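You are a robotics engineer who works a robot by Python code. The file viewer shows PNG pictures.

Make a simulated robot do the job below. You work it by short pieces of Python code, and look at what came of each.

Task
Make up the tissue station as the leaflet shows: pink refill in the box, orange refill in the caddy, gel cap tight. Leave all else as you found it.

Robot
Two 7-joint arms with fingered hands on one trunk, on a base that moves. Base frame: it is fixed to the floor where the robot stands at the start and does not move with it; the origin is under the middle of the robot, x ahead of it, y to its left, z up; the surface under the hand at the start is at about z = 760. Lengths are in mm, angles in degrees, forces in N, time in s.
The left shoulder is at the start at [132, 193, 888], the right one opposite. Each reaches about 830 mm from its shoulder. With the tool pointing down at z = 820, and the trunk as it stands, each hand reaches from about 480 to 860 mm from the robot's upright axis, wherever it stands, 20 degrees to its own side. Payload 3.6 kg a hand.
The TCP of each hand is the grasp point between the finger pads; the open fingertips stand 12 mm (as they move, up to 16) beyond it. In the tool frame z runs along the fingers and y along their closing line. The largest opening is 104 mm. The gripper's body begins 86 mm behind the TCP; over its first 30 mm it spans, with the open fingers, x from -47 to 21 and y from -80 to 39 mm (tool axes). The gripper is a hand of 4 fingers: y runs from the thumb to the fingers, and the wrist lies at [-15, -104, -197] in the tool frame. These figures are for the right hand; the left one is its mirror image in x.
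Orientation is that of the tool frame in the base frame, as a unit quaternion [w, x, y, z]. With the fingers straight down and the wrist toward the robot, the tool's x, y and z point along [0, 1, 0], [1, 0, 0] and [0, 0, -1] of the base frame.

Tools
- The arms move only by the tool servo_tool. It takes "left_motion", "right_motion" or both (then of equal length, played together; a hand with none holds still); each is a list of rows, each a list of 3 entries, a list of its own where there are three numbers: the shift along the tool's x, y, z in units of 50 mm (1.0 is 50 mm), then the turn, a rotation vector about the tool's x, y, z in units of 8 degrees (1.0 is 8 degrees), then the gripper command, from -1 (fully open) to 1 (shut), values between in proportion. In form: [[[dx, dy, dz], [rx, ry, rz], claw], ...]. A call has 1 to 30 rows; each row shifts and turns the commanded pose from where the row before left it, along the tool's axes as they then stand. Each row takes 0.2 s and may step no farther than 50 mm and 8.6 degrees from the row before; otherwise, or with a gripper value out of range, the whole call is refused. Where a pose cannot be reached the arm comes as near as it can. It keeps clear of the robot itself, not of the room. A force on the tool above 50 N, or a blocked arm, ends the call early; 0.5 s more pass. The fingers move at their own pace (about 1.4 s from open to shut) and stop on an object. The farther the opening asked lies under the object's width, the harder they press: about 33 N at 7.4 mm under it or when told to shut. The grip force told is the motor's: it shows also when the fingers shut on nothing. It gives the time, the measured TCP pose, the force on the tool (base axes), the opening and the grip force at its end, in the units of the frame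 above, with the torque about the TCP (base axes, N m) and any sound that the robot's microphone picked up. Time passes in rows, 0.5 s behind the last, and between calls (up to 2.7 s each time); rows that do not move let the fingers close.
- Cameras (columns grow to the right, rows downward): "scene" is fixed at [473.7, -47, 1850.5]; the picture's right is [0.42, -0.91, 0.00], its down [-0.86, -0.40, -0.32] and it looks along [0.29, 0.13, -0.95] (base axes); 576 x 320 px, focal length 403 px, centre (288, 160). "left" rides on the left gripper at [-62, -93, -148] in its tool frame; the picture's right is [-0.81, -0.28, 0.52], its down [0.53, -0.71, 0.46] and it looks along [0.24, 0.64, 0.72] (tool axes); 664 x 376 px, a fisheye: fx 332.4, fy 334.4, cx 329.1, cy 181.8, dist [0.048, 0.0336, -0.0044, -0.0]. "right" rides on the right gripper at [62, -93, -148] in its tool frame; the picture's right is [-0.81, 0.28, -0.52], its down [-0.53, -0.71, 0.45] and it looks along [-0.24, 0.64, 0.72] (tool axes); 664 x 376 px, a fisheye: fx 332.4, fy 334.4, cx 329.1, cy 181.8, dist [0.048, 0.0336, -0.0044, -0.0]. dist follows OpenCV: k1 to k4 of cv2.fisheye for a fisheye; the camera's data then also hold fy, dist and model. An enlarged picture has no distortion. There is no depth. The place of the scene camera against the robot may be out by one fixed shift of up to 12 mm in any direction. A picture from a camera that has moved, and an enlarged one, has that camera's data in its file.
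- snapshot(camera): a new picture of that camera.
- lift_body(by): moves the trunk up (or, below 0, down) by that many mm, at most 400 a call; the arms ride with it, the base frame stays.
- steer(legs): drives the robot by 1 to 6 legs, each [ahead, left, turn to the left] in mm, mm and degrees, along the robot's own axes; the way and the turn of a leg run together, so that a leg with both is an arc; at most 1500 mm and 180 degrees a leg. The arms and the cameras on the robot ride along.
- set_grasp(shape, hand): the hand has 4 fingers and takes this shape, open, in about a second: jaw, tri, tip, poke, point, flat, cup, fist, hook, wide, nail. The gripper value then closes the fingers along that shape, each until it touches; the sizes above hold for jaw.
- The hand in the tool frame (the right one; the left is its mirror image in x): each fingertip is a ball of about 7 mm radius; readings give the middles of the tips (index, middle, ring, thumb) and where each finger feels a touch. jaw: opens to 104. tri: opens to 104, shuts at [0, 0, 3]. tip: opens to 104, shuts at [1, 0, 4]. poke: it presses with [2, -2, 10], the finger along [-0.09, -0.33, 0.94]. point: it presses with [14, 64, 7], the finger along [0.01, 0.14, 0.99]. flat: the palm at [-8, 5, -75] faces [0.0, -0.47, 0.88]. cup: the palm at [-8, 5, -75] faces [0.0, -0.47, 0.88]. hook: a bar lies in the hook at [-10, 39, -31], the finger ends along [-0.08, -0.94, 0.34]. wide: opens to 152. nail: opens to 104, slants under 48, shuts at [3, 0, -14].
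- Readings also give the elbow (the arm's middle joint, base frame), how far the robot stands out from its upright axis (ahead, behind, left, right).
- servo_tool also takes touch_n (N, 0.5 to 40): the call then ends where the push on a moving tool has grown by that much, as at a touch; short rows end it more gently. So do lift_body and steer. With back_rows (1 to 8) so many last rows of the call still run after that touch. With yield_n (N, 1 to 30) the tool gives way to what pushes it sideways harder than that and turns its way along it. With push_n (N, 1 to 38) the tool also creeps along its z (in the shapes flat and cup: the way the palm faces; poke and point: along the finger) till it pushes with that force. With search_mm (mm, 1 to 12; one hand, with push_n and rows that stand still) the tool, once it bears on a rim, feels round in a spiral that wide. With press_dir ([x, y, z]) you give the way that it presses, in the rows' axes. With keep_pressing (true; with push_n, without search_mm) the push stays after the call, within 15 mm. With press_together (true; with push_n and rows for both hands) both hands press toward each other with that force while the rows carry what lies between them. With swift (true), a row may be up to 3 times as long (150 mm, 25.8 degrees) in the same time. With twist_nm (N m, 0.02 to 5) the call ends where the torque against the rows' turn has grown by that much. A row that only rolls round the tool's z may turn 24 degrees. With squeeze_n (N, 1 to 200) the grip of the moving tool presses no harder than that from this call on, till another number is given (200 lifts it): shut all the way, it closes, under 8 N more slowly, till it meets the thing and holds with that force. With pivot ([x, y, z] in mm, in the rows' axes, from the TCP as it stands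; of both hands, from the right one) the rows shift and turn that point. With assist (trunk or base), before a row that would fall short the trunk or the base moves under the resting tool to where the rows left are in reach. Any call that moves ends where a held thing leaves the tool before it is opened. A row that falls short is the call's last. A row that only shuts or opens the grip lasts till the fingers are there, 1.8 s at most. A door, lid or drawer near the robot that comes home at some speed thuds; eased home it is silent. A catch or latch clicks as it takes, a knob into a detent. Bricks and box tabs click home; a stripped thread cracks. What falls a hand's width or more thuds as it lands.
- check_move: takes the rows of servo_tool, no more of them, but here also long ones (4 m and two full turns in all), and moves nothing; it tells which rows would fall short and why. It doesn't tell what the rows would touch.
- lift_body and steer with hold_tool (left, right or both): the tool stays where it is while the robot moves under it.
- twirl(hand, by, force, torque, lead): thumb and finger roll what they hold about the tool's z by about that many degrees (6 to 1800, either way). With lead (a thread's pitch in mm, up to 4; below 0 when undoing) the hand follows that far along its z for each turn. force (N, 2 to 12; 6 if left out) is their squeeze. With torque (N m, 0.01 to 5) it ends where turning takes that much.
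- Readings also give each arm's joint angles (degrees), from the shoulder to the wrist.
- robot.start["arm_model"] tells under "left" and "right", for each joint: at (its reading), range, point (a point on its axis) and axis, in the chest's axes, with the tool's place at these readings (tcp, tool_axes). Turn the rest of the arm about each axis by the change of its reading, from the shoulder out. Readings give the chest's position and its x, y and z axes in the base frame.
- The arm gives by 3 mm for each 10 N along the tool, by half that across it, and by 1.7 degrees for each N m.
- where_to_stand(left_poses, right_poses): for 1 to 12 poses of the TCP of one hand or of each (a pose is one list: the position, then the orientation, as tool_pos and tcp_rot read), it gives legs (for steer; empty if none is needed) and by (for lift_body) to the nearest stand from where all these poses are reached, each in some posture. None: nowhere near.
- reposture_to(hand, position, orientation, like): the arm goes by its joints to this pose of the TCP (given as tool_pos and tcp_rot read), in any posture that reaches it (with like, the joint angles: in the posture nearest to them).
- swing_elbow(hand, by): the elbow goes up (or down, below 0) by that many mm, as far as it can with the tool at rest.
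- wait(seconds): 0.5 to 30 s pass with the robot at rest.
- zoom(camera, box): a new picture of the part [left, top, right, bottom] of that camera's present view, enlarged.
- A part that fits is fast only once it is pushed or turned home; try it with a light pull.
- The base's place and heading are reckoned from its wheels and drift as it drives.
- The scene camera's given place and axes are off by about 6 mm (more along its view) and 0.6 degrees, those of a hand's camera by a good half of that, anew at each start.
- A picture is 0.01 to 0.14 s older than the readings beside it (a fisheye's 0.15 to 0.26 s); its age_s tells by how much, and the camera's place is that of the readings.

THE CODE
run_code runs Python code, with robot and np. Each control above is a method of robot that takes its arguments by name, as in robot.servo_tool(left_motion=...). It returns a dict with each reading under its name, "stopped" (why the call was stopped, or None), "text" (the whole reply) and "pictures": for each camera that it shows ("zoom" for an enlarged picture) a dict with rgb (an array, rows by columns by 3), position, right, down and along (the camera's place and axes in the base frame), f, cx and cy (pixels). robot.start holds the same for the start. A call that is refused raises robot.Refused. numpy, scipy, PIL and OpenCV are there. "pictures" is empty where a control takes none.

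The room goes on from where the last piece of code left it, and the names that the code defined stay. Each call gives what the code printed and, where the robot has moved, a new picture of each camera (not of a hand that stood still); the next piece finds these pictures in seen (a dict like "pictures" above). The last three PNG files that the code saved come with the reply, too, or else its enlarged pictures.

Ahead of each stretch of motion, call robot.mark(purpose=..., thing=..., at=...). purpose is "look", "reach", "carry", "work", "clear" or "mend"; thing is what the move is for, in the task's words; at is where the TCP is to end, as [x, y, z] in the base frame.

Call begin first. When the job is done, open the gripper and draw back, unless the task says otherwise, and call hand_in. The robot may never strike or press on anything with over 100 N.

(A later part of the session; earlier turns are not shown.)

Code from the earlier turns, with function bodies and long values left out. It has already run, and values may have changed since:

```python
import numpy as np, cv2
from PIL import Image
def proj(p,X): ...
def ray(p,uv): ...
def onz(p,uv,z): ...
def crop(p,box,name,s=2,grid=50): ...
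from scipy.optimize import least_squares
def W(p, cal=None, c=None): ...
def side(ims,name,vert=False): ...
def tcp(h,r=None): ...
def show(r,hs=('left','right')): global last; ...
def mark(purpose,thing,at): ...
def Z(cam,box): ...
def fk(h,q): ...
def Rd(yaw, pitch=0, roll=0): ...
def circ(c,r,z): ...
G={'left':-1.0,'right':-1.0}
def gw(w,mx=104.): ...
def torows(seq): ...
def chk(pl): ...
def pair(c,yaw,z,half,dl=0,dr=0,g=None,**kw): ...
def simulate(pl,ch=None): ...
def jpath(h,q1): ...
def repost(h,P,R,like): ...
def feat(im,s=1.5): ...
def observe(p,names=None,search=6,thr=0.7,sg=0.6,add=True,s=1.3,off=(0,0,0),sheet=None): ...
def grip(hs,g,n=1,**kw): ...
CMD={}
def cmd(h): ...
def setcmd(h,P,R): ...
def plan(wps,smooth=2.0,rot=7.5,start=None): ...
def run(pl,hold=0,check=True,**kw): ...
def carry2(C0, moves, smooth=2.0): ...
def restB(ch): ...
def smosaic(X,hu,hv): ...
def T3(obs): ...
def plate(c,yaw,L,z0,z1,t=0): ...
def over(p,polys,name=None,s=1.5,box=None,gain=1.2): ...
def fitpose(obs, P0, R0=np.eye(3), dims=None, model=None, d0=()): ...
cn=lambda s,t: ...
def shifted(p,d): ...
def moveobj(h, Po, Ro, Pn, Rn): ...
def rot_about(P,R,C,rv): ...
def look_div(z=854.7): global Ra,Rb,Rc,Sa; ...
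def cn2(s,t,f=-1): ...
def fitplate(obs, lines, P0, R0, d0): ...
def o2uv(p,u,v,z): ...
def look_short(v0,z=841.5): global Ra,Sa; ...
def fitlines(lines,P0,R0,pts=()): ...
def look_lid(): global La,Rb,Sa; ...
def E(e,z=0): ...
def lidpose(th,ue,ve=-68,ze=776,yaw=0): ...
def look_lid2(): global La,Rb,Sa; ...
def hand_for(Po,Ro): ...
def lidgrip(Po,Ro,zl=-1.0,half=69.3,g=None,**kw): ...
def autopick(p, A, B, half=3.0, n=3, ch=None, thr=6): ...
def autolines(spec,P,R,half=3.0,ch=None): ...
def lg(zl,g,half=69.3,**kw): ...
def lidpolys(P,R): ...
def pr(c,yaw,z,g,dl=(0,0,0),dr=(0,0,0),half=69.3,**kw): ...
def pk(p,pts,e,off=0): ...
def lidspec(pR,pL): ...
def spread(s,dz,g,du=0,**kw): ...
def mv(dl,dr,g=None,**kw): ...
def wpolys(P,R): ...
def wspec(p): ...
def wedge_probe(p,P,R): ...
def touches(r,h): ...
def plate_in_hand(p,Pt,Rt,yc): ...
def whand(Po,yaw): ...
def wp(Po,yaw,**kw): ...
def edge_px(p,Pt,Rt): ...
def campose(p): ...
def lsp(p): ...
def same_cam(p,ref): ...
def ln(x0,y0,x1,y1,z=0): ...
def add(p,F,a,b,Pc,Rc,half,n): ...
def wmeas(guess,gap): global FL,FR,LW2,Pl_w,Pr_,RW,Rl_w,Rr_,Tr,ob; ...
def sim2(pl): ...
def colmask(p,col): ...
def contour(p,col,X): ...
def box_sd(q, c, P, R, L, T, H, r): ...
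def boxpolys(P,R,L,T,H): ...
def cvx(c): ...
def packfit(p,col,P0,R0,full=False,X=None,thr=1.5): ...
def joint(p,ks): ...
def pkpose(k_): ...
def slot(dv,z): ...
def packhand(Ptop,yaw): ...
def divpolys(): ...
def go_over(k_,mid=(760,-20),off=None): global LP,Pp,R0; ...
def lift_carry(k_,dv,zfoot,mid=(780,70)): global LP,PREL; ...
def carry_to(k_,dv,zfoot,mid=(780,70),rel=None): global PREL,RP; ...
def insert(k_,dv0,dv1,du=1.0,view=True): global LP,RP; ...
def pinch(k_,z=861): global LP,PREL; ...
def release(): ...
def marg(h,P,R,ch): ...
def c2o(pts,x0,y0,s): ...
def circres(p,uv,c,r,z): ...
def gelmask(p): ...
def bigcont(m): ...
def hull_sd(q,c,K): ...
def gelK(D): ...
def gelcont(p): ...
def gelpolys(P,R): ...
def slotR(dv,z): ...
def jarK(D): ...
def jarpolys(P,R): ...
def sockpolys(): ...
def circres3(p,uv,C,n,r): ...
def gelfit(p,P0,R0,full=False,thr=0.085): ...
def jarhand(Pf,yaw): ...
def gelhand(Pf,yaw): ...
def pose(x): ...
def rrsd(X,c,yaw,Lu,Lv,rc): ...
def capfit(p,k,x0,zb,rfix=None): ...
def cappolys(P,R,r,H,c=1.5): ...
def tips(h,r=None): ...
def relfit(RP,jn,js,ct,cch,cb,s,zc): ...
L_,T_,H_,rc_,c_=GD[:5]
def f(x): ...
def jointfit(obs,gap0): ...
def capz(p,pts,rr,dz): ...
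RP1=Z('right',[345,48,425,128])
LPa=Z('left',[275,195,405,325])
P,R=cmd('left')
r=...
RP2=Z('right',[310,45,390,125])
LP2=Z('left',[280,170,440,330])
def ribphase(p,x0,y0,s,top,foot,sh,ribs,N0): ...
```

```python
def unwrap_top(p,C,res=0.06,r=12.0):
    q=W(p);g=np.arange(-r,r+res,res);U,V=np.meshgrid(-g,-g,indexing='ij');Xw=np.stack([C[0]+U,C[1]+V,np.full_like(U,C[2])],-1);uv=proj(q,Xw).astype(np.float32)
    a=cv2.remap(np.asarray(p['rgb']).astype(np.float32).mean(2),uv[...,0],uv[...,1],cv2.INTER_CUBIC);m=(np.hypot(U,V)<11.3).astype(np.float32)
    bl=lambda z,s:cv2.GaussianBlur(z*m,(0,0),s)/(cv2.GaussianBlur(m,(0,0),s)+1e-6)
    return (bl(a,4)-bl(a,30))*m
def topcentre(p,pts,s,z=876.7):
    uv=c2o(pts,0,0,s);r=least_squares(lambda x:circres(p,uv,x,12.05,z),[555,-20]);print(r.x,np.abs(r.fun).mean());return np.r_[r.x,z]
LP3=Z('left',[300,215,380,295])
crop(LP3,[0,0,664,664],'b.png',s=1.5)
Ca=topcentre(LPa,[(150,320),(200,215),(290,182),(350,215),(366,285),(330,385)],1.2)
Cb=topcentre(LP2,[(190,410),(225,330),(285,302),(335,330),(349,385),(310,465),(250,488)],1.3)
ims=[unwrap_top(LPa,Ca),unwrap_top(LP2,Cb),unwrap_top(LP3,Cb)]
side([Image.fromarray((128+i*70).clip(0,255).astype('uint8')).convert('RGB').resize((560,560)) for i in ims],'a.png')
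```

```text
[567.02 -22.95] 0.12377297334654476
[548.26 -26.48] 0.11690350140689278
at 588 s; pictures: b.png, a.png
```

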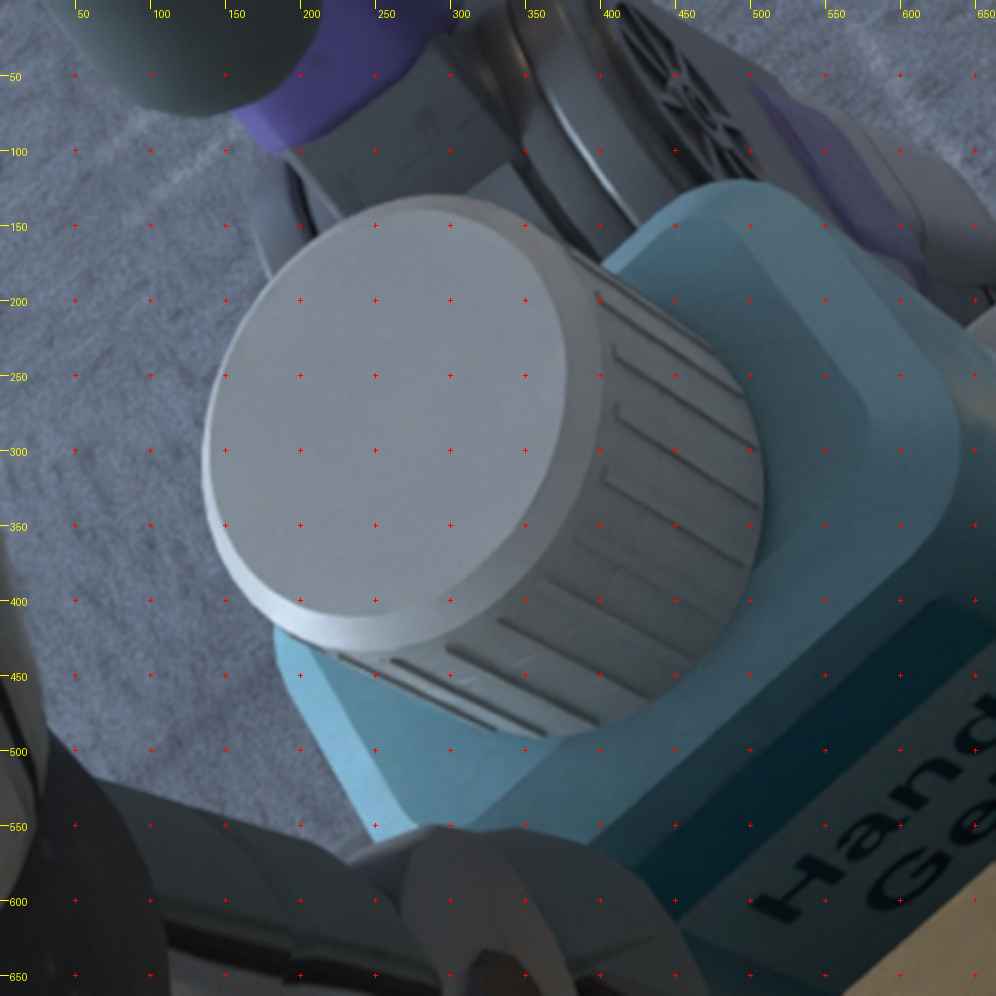

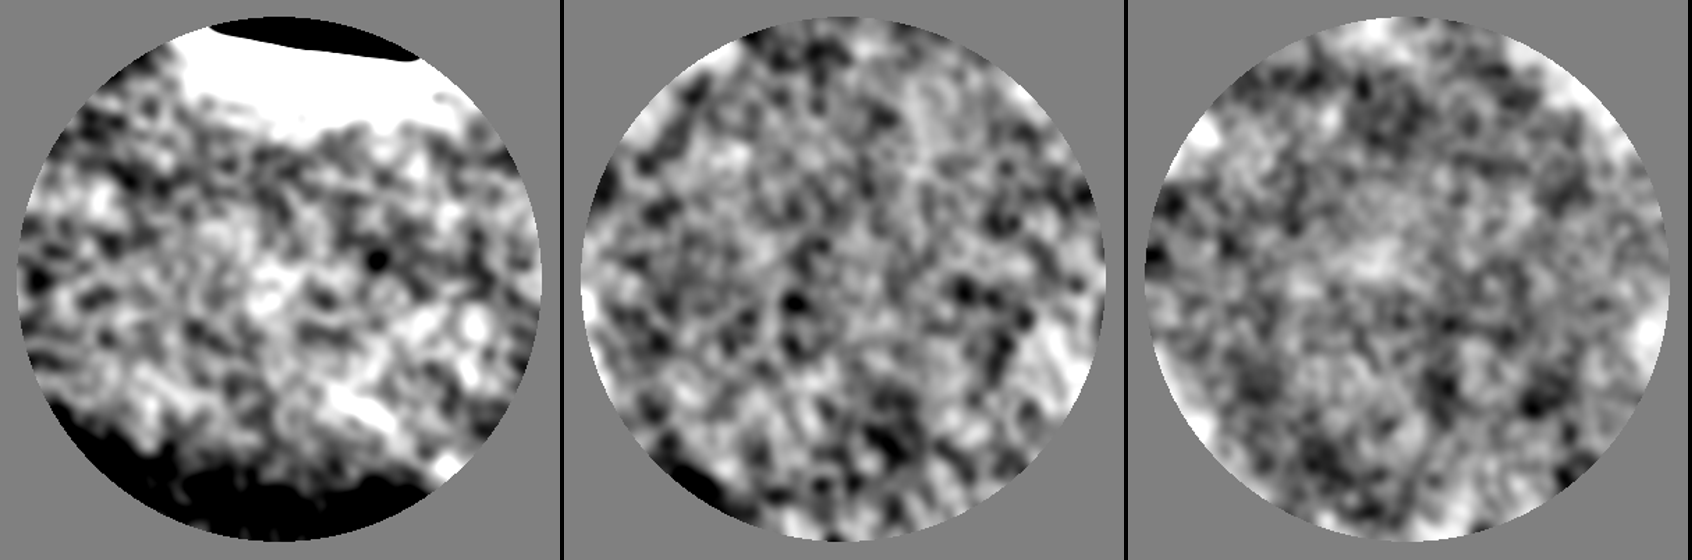

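```python
GA=np.array([547.0,-22.5]);mark('mend','gel cap',[GA[0],GA[1],869.5])
r=robot.set_grasp(shape='tri',hand='left');G['left']=-1;show(r,['left']);print(r['left_fingertips'])
P,R=cmd('left');Rh=Rd(-125)
pl=plan([dict(left=([GA[0]+2,GA[1],900],Rd(-132),gw(44)),v=20,rot=8),dict(left=([GA[0],GA[1],890],Rh,gw(40)),v=8,rot=6)])
r=run(pl,hold=3);print(r['left_fingertips'])
LP=Z('left',[275,195,425,345]);Pt,Rt=tcp('left');T=np.array(r['left_fingertips'])[[0,1,3]]@Rt.T+Pt
over(LP,cappolys(np.r_[GA,855.2],np.eye(3),13.6,21.5)+[circ(t[:2],7,t[2]) for t in T],'a.png',s=1.5,gain=1.2)
```

```text
l P[565.3  -18.74 906.  ] yaw 171.1 tilt 0.2 F[-0.28 -0.35 -0.8 ] M[0.02, 0.04, 0.01] w 96.6 g 0.0 elb[ 543.71  210.02 1144.7 ] q[ 114   12  -96   82  119 -100 -118]
t 589.1 
[[-7.0, 58.0, 3.5], [9.3, 54.9, 4.7], [24.5, -6.7, -56.2], [-0.2, -58.8, 2.1]]
11 rows: every row is in reach
l P[544.44 -24.35 891.2 ] yaw -125.2 tilt 0.1 F[0.75 0.15 0.2 ] M[0.02, 0.03, 0.01] w 38.8 g 0.0 elb[ 508.04  316.4  1139.5 ] q[112  32 -98 105 115 -60 -63]
t 592.1 left_mean force: [0.0, -0.04, -0.11] | right_mean force: [-0.07, 0.03, 0.16] | left joints allow a turn about the tool's z of: [140.0, -190.0]
  off l [-2.56 -1.85  1.2 ] [-0.05, -0.11, -0.18]
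[[-8.3, 26.6, 4.0], [9.0, 27.2, 4.2], [25.0, -6.6, -55.0], [-0.3, -27.5, 2.5]]
at 592 s; pictures: scene, left, a.png
```

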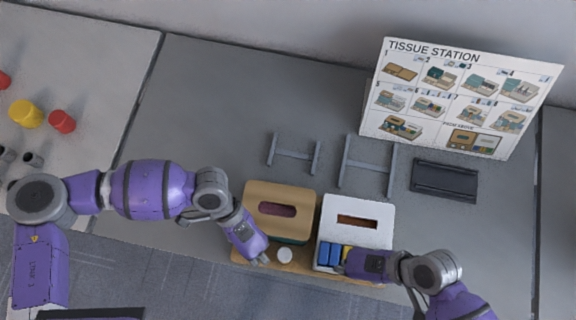

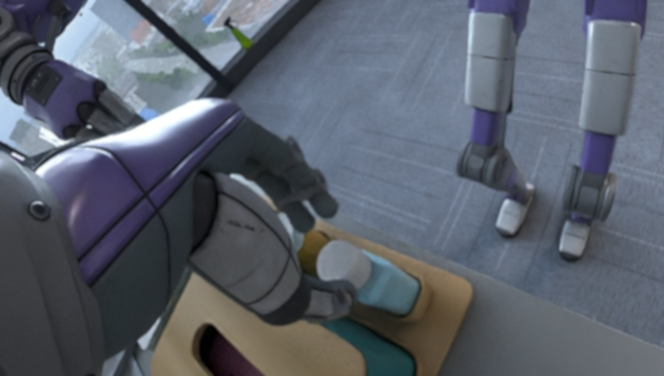

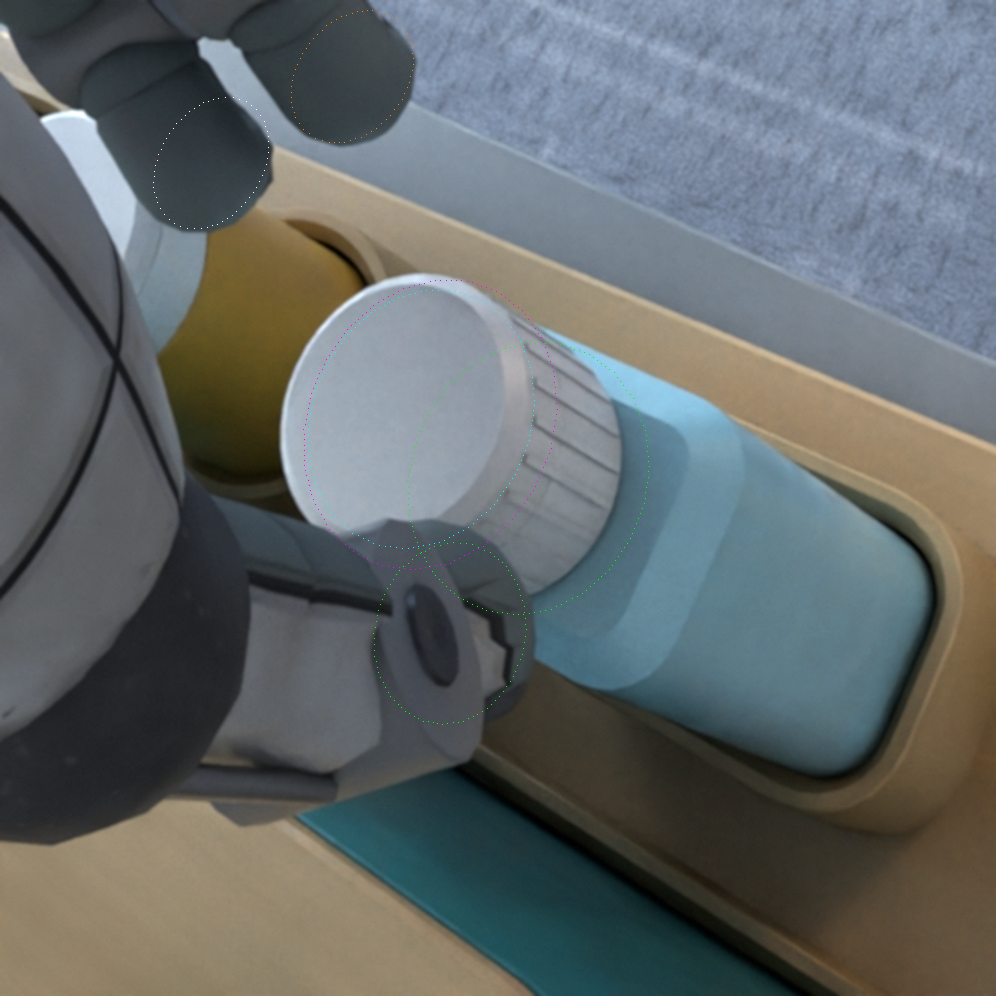

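```python
uv=c2o([(286,440),(320,340),(420,283),(480,312),(506,390),(480,480),(440,515)],0,0,1.5)
rr=least_squares(lambda x:np.r_[circres(LP,uv,x[:2],12.05,x[2]),(x[2]-876)*0.3],[547,-22,876]);print(rr.x,np.abs(rr.fun).mean())
Pt,Rt=tcp('left');d=Rt.T@(rr.x-Pt);print('cap top in tool',d)
want=np.array([0.4,0.3,-7.0])   # the cap's top as the camera should see it at the grip
mv=Rt@(d-want);print('move',mv);P,R=cmd('left')
r=run(plan([dict(left=(P+mv*[1,1,0.3],R,gw(40)),v=5),dict(left=(P+mv,R,gw(40)),v=6)],smooth=1),hold=2,touch_n=3.5)
if not r['stopped']:
    LP=Z('left',[275,195,405,325]);Pt,Rt=tcp('left');T=np.array(r['left_fingertips'])[[0,1,3]]@Rt.T+Pt
    over(LP,cappolys(Pt+Rt@(want+[0,0,21.5]),np.eye(3),13.6,21.5)+[circ(t[:2],7,t[2]) for t in T],'a.png',s=1.5,gain=1.2)
```

```text
[547.52 -25.99 875.62] 0.1546426229291658
cap top in tool [ 3.43 -0.42 15.58]
move [  2.94  -1.17 -22.58]
6 rows: every row is in reach
l P[547.57 -25.5  866.3 ] yaw -125.2 tilt 0.1 F[-0.88  0.18 -0.1 ] M[0.03, -0.02, 0.02] w 39.0 g 0.0 elb[ 512.92  312.85 1127.8 ] q[ 111   31 -100  103  114  -58  -65]
t 593.9 left_mean force: [-0.09, -0.03, -0.32] | right_mean force: [0.08, -0.02, -0.07] | left joints allow a turn about the tool's z of: [140.0, -190.0]
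  off l [-2.37 -1.83 -1.12] [-0.05, -0.11, -0.18]
at 594 s; pictures: scene, left, a.png
```

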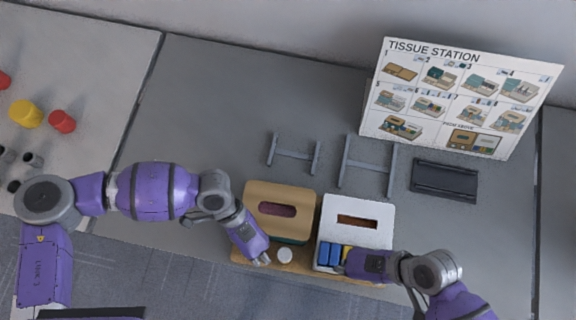

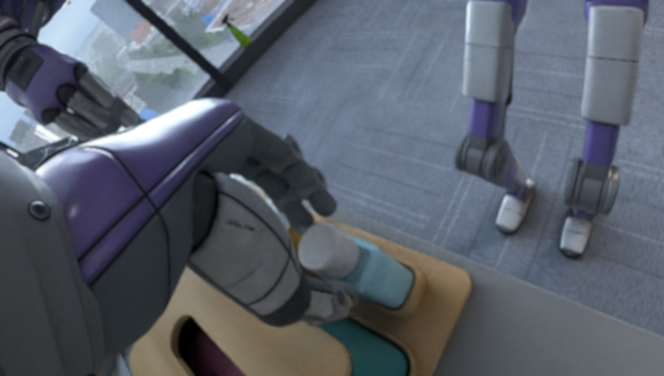

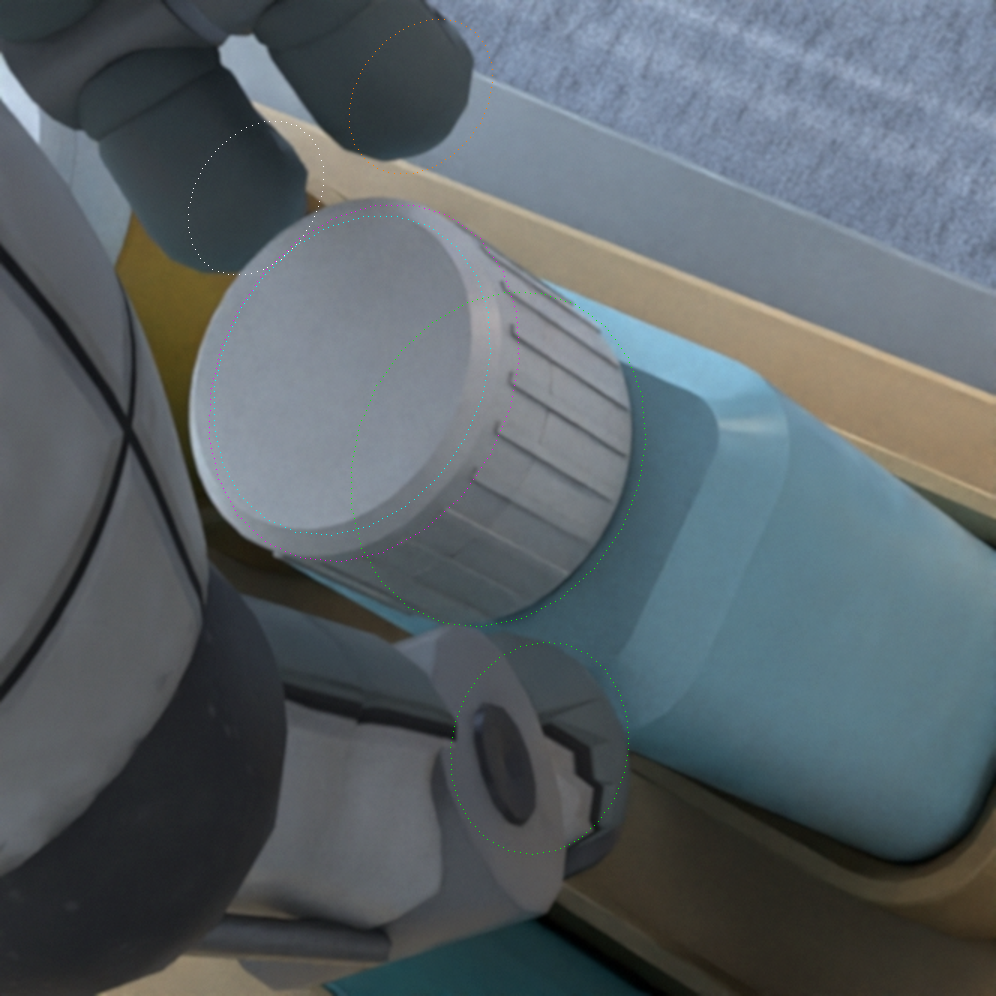

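```python
r=grip('left',1,1,squeeze_n=28)
SEQ=[Z('left',[275,195,405,325])]
def step(deg):
    global r
    r=robot.servo_tool(left_motion=[[[0,0,0],[0,0,deg/24.],1]]*3+[[[0,0,0],[0,0,0],1]]*2,twist_nm=0.25);CMD.pop('left',None);show(r,['left']);print(r['left_fingertips'])
    SEQ.append(Z('left',[275,195,405,325]));return r
r=step(9)
side([over(p,[],s=1.3,gain=1.2) for p in SEQ[-2:]],'a.png');print([k for k in r if 'left' in k])
```

```text
l P[547.43 -25.68 866.7 ] yaw -125.2 tilt 0.1 F[-0.36 -0.74 -0.4 ] M[0.02, 0.04, 0.02] w 22.2 g 15.1 elb[ 512.92  312.85 1127.8 ] q[ 111   31 -100  103  114  -58  -65]
t 595.2 left_mean force: [-0.3, -0.09, 0.06] | left_touch: [[-7.2, 11.0, 3.7], -, -, [-0.5, -14.7, 2.8]] | right_mean force: [0.1, -0.12, 0.0] | left joints allow a turn about the tool's z of: [140.0, -190.0]
  tips [[-8.4, 16.1, 4.3], [9.2, 17.2, 4.0], [25.0, -6.6, -55.0], [0.2, -20.7, 2.3]]
l P[547.   -25.79 868.1 ] yaw -133.9 tilt 0.1 F[ 0.54 -0.83 -0.5 ] M[-0.06, 0.0, 0.06] w 17.3 g 28.0 elb[ 516.57  299.84 1124.9 ] q[110  29 -98 100 117 -64 -74]
t 596.7 left_mean force: [0.55, -0.5, 0.27] | left_touch: [[-7.6, 12.8, 3.5], [5.1, 10.8, 6.2], -, [-1.7, -13.2, 2.3]] | right_mean force: [0.21, 0.01, -0.18] | left joints allow a turn about the tool's z of: [130.0, -200.0]
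[[-8.4, 16.1, 4.3], [8.6, 13.4, 2.9], [24.2, -5.4, -64.4], [-2.7, -18.0, 2.5]]
['left_tool_pos', 'left_tcp_rot', 'left_ft_force', 'left_mean force', 'left_moment', 'left_width', 'left_grasp_force', 'left_shape', 'left_fingertips', 'left_touch', 'left_joint angles', 'left_elbow', "left joints allow a turn about the tool's z of", 'trunk travel left (down, up)']
at 597 s; pictures: scene, left, a.png
```

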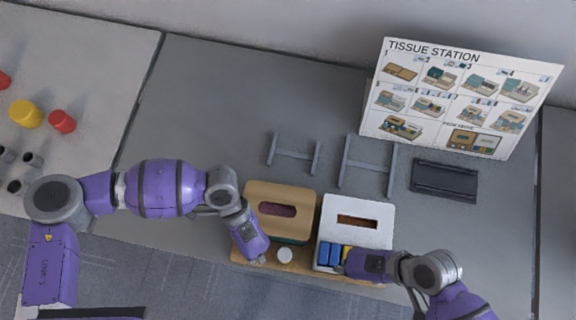

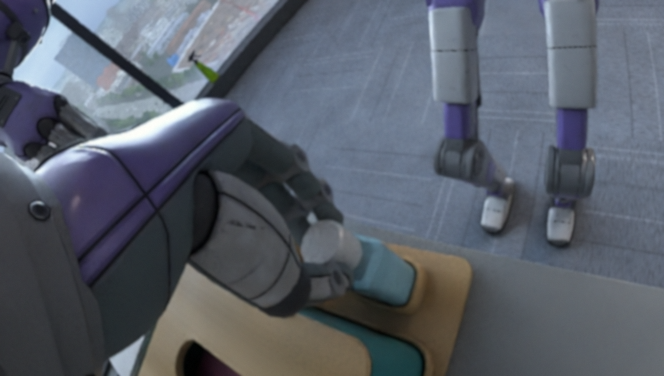

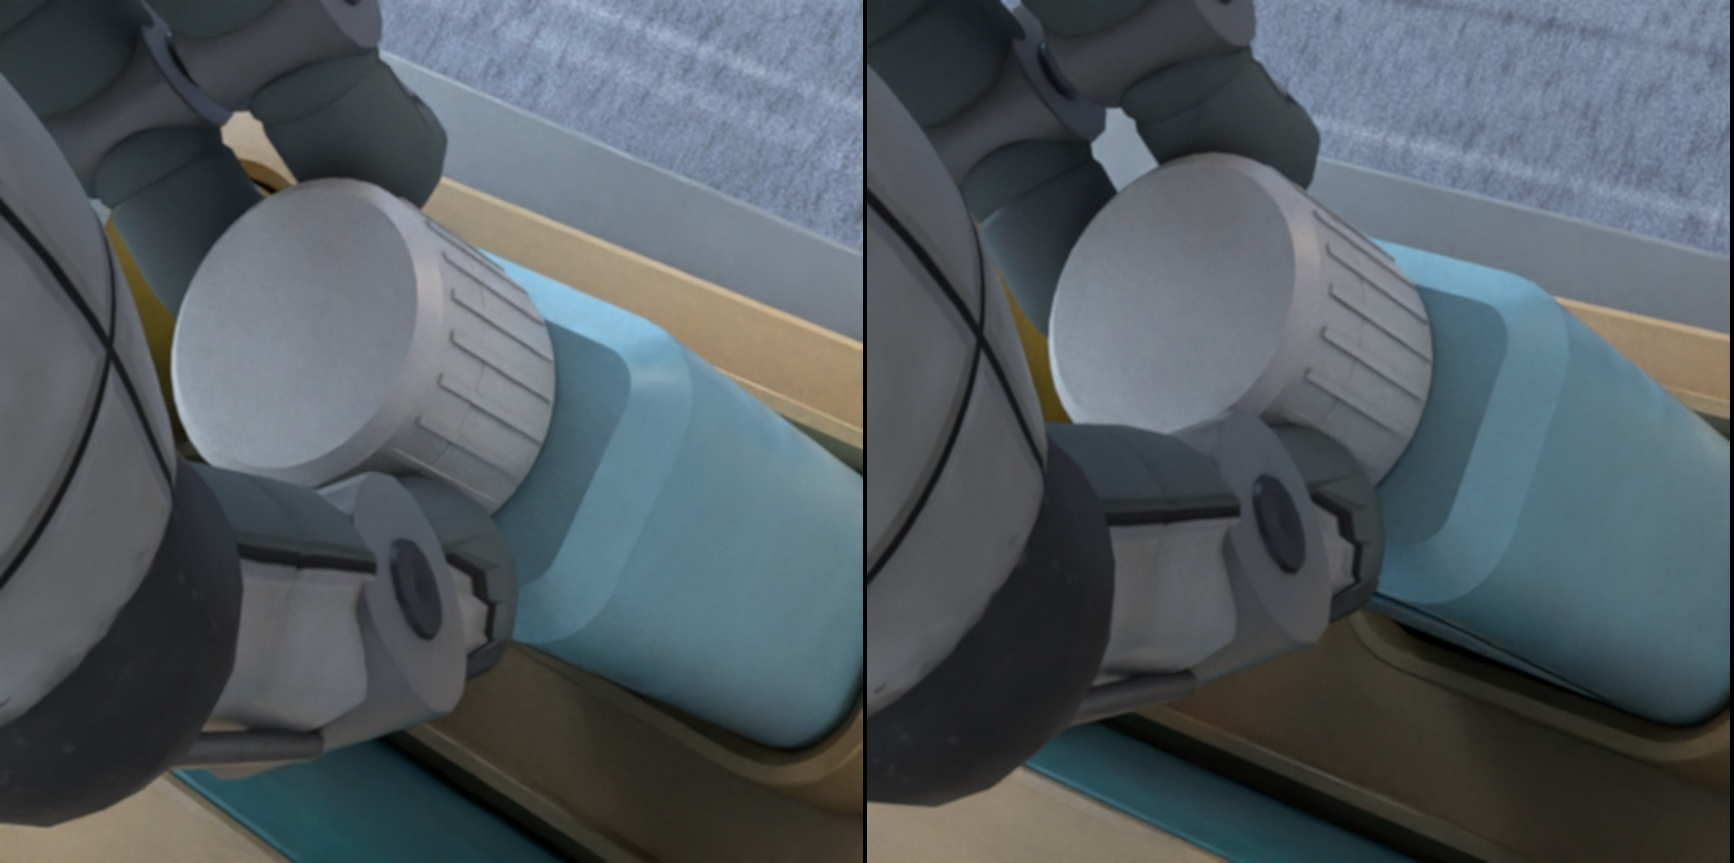

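```python
for i in range(2):
    r=step(9)
    F=np.array(r['left_mean force']);T=np.array(r['left_fingertips'])
    if r['stopped'] or np.hypot(*F[:2])>3 or T[3,0]<-7 or abs(r['left_moment'][2])>0.3: break
side([over(p,[],s=1.3,gain=1.2) for p in SEQ[-2:]],'a.png')
```

```text
l P[546.98 -25.89 868.  ] yaw -142.6 tilt 0.6 F[-0.83 -0.54  0.2 ] M[-0.17, 0.09, 0.17] w 16.9 g 27.9 elb[ 523.66  281.23 1123.1 ] q[109  26 -98  95 119 -70 -82]
t 598.2 left_mean force: [1.03, -1.77, -0.16] | left_touch: [[-8.1, 11.8, 2.9], [6.8, 9.4, 7.1], -, [-3.3, -12.9, 2.4]] | right_mean force: [-0.12, 0.0, 0.02] | left joints allow a turn about the tool's z of: [120.0, -210.0]
[[-9.9, 15.4, 4.2], [10.4, 12.8, 2.8], [24.9, -3.5, -65.9], [-2.5, -17.5, 3.4]]
l P[546.94 -26.09 868.  ] yaw -151.5 tilt 0.2 F[-0.74 -2.6   0.  ] M[-0.18, 0.01, 0.37] w 16.4 g 28.5 elb[ 526.24  268.96 1122.7 ] q[109  22 -97  92 119 -76 -89]
t 599.9 left_mean force: [0.48, -1.71, 0.07] | left_touch: [[-7.7, 13.2, 3.4], [7.3, 8.9, 8.0], -, [-4.0, -12.4, 1.4]] | right_mean force: [0.13, -0.01, 0.16] | left joints allow a turn about the tool's z of: [110.0, -220.0]
[[-9.9, 15.4, 4.2], [10.0, 11.9, 2.6], [24.9, -3.5, -65.9], [-4.0, -16.7, 3.0]]
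at 600 s; pictures: scene, left, a.png
```

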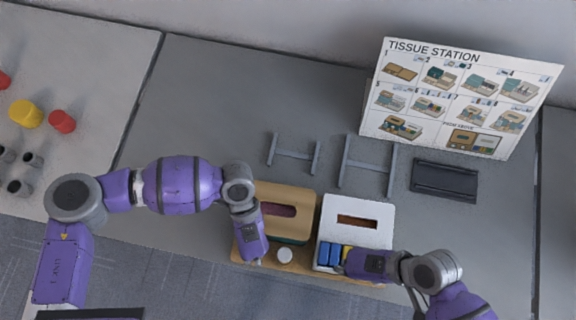

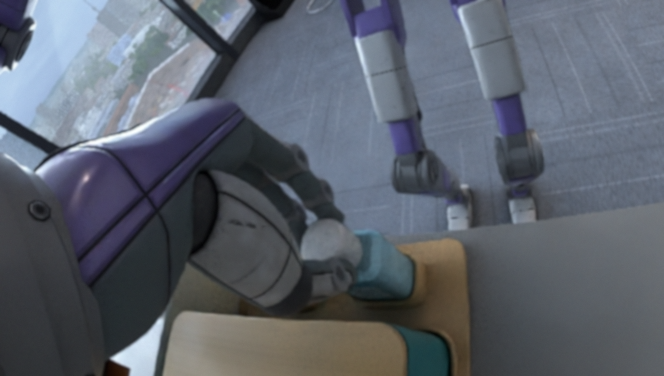

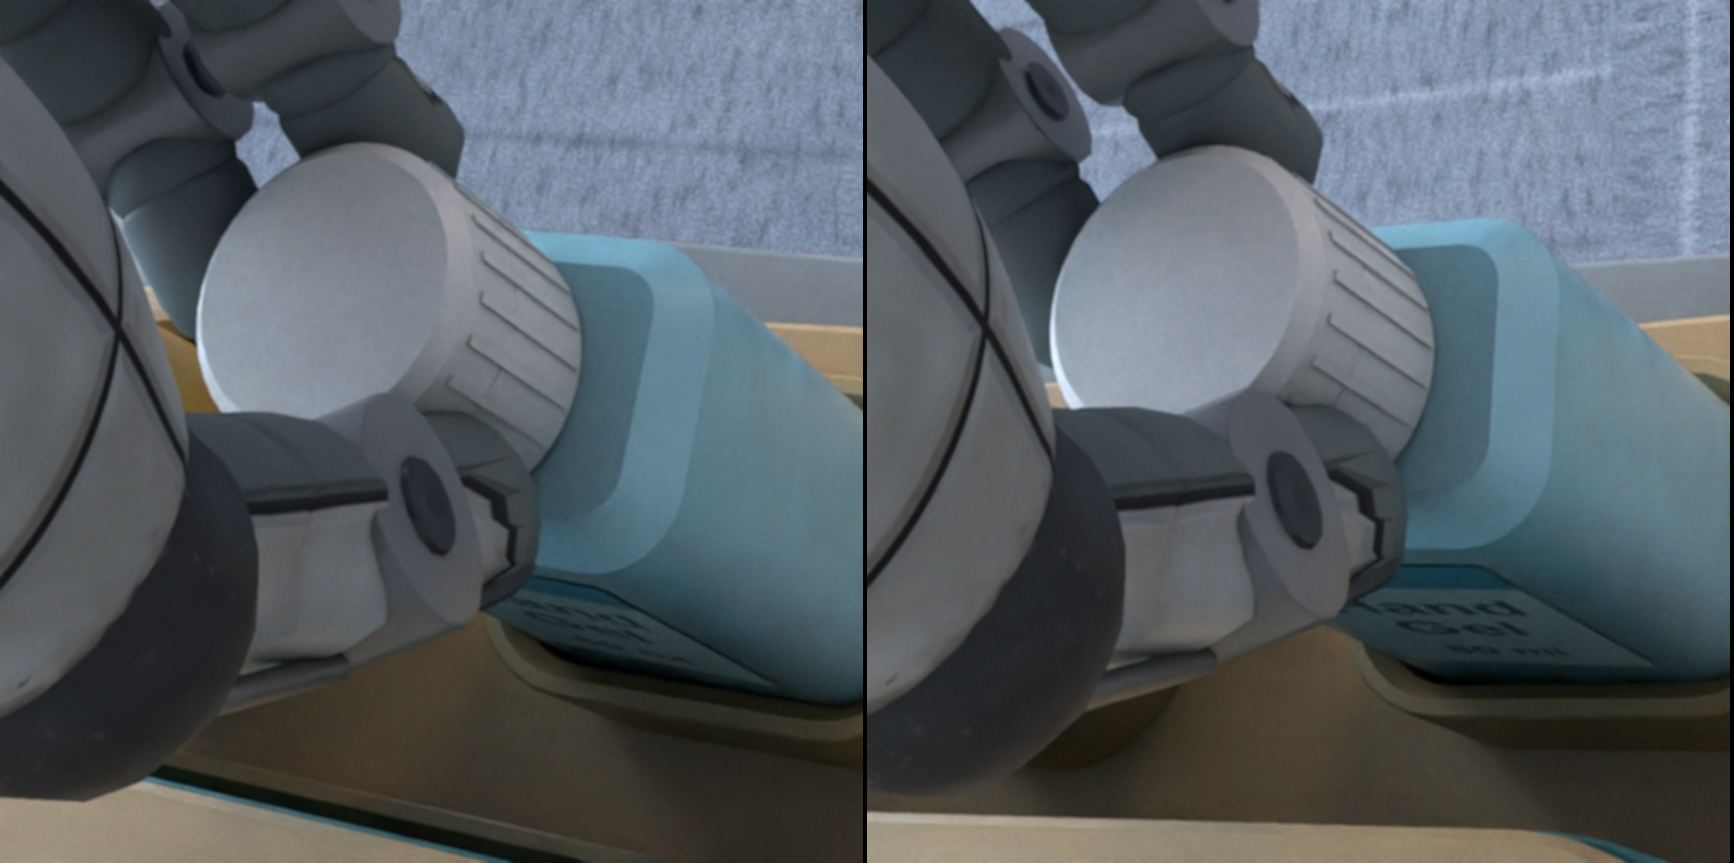

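```python
D=[dict(ring=[(177,360),(215,245),(330,182),(390,210),(417,295),(390,390),(280,467)],short=[(624,410),(566,540)]),
dict(ring=[(187,335),(225,220),(340,157),(400,185),(428,270),(400,365)],short=[(636,352),(586,495)]),
dict(ring=[(203,325),(240,210),(355,147),(418,177),(446,260),(418,355)],short=[(651,320),(622,465)]),
dict(ring=[(189,328),(226,213),(341,150),(404,180),(432,263),(404,358)],short=[(631,295),(622,440)])]
def samp(p,uv):
    a=cv2.GaussianBlur(np.asarray(p['rgb']).astype(np.float32).mean(2),(0,0),0.7);return cv2.remap(a,uv[...,0].astype(np.float32),uv[...,1].astype(np.float32),cv2.INTER_CUBIC)
ims=[]
for p,d in zip(SEQ,D):
    q=W(p);uv=c2o(d['ring'],0,0,1.3);C=least_squares(lambda x:circres(p,uv,x,12.05,876),[547,-25]).x
    az=np.degrees(np.arctan2(*(q['position'][:2]-C)[::-1]))
    # refine the centre on the near rim of the top face and the far outline
    th=np.radians(az+np.r_[np.linspace(20,95,25),np.linspace(125,215,25)]);rr=np.linspace(-1.2,1.2,49)
    pts=[]
    for t in th:
        near=np.degrees(t)-az<100;r0,z=(12.05,876) if near else (13.6,874.5)
        Xw=np.c_[C[0]+(r0+rr)*np.cos(t),C[1]+(r0+rr)*np.sin(t),np.full(49,z)];v=samp(p,proj(q,Xw)[None])[0];g_=np.abs(np.gradient(v));i=g_[4:-4].argmax()+4
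        pts.append((Xw[i,:2],r0))
    C=least_squares(lambda x:np.array([np.linalg.norm(a-x)-b for a,b in pts]),C,loss='cauchy',f_scale=0.08).x
    ang=np.arange(az+5,az+65,0.25);zz=np.linspace(858,869,23);A_,Z_=np.meshgrid(np.radians(ang),zz)
    v=samp(p,proj(q,np.stack([C[0]+13.65*np.cos(A_),C[1]+13.65*np.sin(A_),Z_],-1))).mean(0);v=v-cv2.GaussianBlur(v[None],(0,0),16)[0]
    ph=np.degrees(np.angle((np.minimum(v,0)**2*np.exp(1j*np.radians(ang)*24)).sum()))/24
    A,B=c2o(d['short'],0,0,1.3);n=(B-A)[::-1]*[1,-1];n/=np.linalg.norm(n);E=[]
    for s in np.linspace(0,1,30):
        L=A+(B-A)*s+np.linspace(-7,7,57)[:,None]*n;v=samp(p,L[None])[0];g_=np.abs(np.gradient(cv2.GaussianBlur(v[None],(0,0),3)[0]));E.append(onz(q,L[g_[4:-4].argmax()+4],853.6)[:2])
    E=np.array(E);vx=cv2.fitLine(E.astype(np.float32),cv2.DIST_HUBER,0,0.01,0.01).ravel();yb=(np.degrees(np.arctan2(vx[1],vx[0]))+90)%180-90
    print('centre',C,'rib',round(ph%15,1),'bottle',round(yb,1),'cap vs bottle',round((ph-yb)%15,1),'edge dist',round(abs(np.cross(vx[:2],C-vx[2:])),2))
```

```text
centre [548.24 -25.04] rib 7.4 bottle 3.5 cap vs bottle 3.8 edge dist 18.94
centre [546.19 -25.48] rib 5.2 bottle 1.6 cap vs bottle 3.6 edge dist 18.95
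centre [545.92 -24.04] rib 3.6 bottle 1.3 cap vs bottle 2.3 edge dist 18.86
centre [547.37 -25.19] rib 3.7 bottle 1.3 cap vs bottle 2.4 edge dist 18.98
at 600 s; pictures: none, as the robot has not moved
```

```python
P,R=cmd('left');Pr,Rr=cmd('right');mark('clear','gel cap',[540,190,950])
r=run(plan([dict(left=(P,R,gw(42)),n=4)],smooth=0))
if not touches(r,'left'):
    pl=plan([dict(left=(P+[0,0,36],R,gw(44)),right=(Pr,Rr,gw(70)),v=14),dict(left=([545,60,935],Rd(-125),gw(80)),right=([535,-360,945],Rd(85),gw(90)),v=36,rot=7),dict(left=([540,190,950],Rd(-90),-1),right=([520,-470,950],Rd(75),-1),v=36,rot=7)])
    simulate(pl);r=run(pl,hold=2)
    SF=Z('scene',[215,165,405,300]);over(SF,[],'a.png',s=2,gain=1.15)
```

```text
4 rows: every row is in reach
l P[546.92 -25.68 868.3 ] yaw -152.2 tilt 0.1 F[-0.61 -1.   -1.3 ] M[0.01, 0.02, -0.02] w 41.2 g 0.1 elb[ 527.36  262.5  1122.  ] q[109  22 -98  92 119 -76 -89]
t 601.7 left_mean force: [-0.18, -0.96, -0.68] | right_mean force: [0.08, 0.18, -0.02] | left joints allow a turn about the tool's z of: [110.0, -220.0]
  off l [-0.02  0.41  0.3 ] [0.09, -0.07, -0.66]
left least margin 23 lowest elbow 1115 end [100.  77. -75. 121. 114. -66. -52.]
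right least margin 29 lowest elbow 1125 end [ 72.  99. -55.  93. 134. -75. -89.]
14 rows: every row is in reach
l P[543.5  190.66 949.7 ] yaw -90.9 tilt 0.3 F[ 0.65  0.17 -0.2 ] M[-0.0, -0.01, -0.03] w 99.0 g 0.0 elb[ 330.07  470.99 1167.4 ] q[122  77 -98 121 118 -62 -56]
r P[ 518.44 -469.25  949.1 ] yaw 75.0 tilt 0.3 F[-0.14  0.33  0.  ] M[-0.02, 0.0, 0.03] w 99.7 g 0.0 elb[ 226.67 -520.64 1201.4 ] q[ 68 100 -52  94 135 -74 -89]
t 605.1 left_mean force: [-0.36, 0.01, -0.3] | right_mean force: [-0.14, -0.33, -0.37] | left joints allow a turn about the tool's z of: [160.0, -60.0] | right joints allow a turn about the tool's z of: [100.0, -60.0]
  off l [ 3.5   0.66 -0.3 ] [-0.14, -0.22, -0.86]
  off r [-1.56  0.75 -0.9 ] [-0.2, 0.16, 0.04]
at 605 s; pictures: scene, right, left, a.png
```

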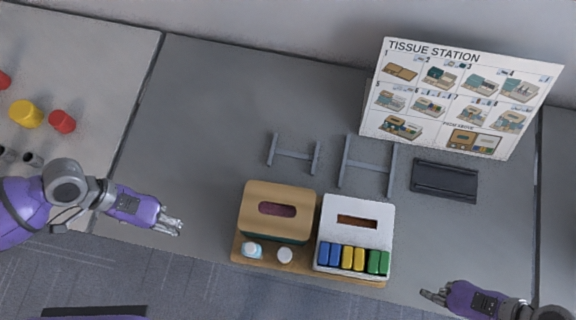

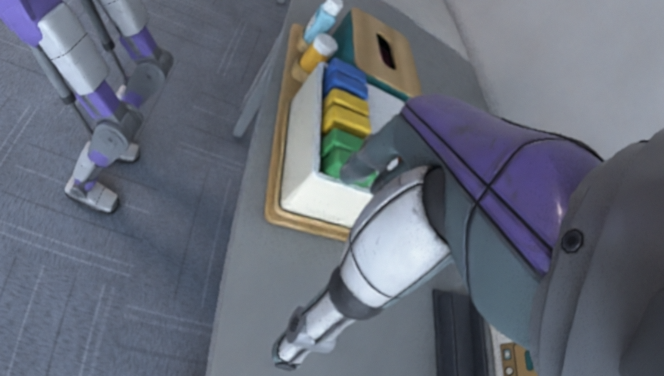

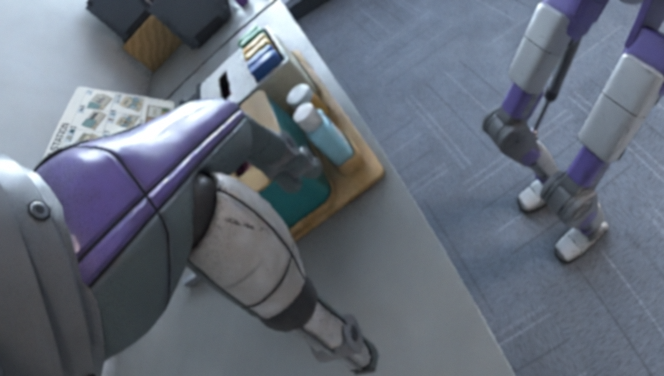

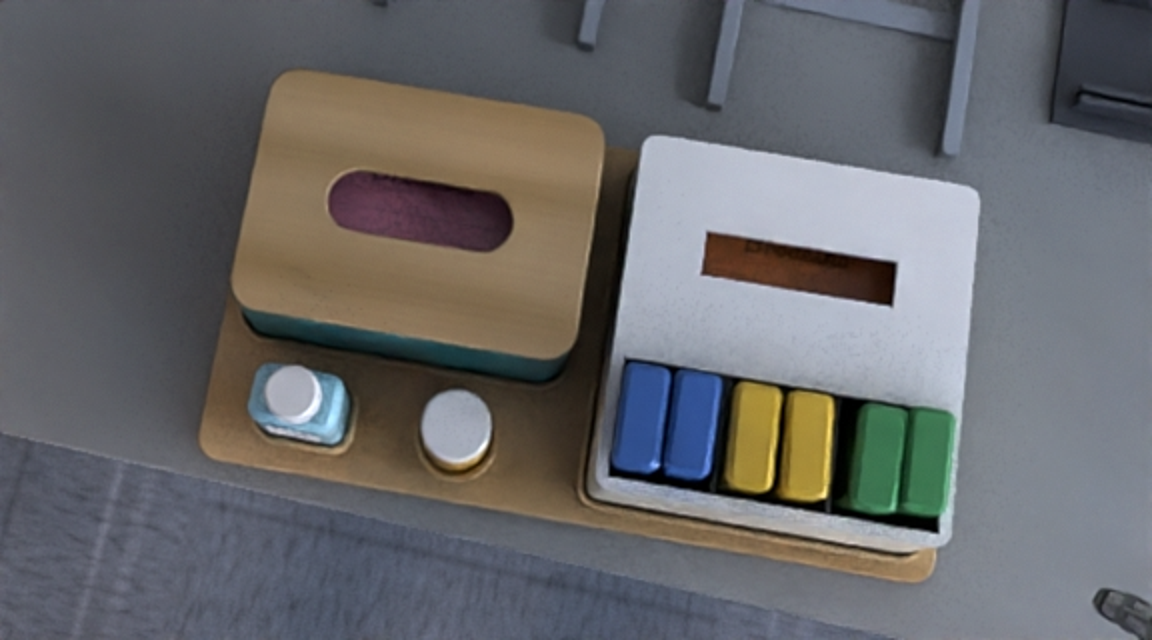

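```python
A1=Z('right',[255,0,425,230]);A2=Z('left',[225,20,395,215]);side([over(A1,[],s=1.35,gain=1.15),over(A2,[],s=1.35,gain=1.3)],'a.png')
S0=robot.start['pictures']['scene'];Sn=robot.snapshot(camera='scene')['pictures']['scene']
side([Image.fromarray(np.asarray(x['rgb']).astype('uint8')).resize((1152,640),Image.BICUBIC) for x in (S0,Sn)],'b.png',vert=True)
q=W(SF)
for nm,xy,z,old in (('gel',(293,392),876.5,(564.5,-20.3)),('jar',(456,424),846,(565.7,-103.5))):
    X_=onz(q,c2o([xy],0,0,2)[0],z);print(nm,X_[:2],'moved',X_[:2]-old)
LF=Z('scene',[360,30,570,170]);over(LF,[],'c.png',s=2.4,gain=1.1)
```

```text
gel [547.5  -26.99] moved [-17.    -6.69]
jar [ 553.91 -108.71] moved [-11.79  -5.21]
at 605 s; pictures: a.png, b.png, c.png
```

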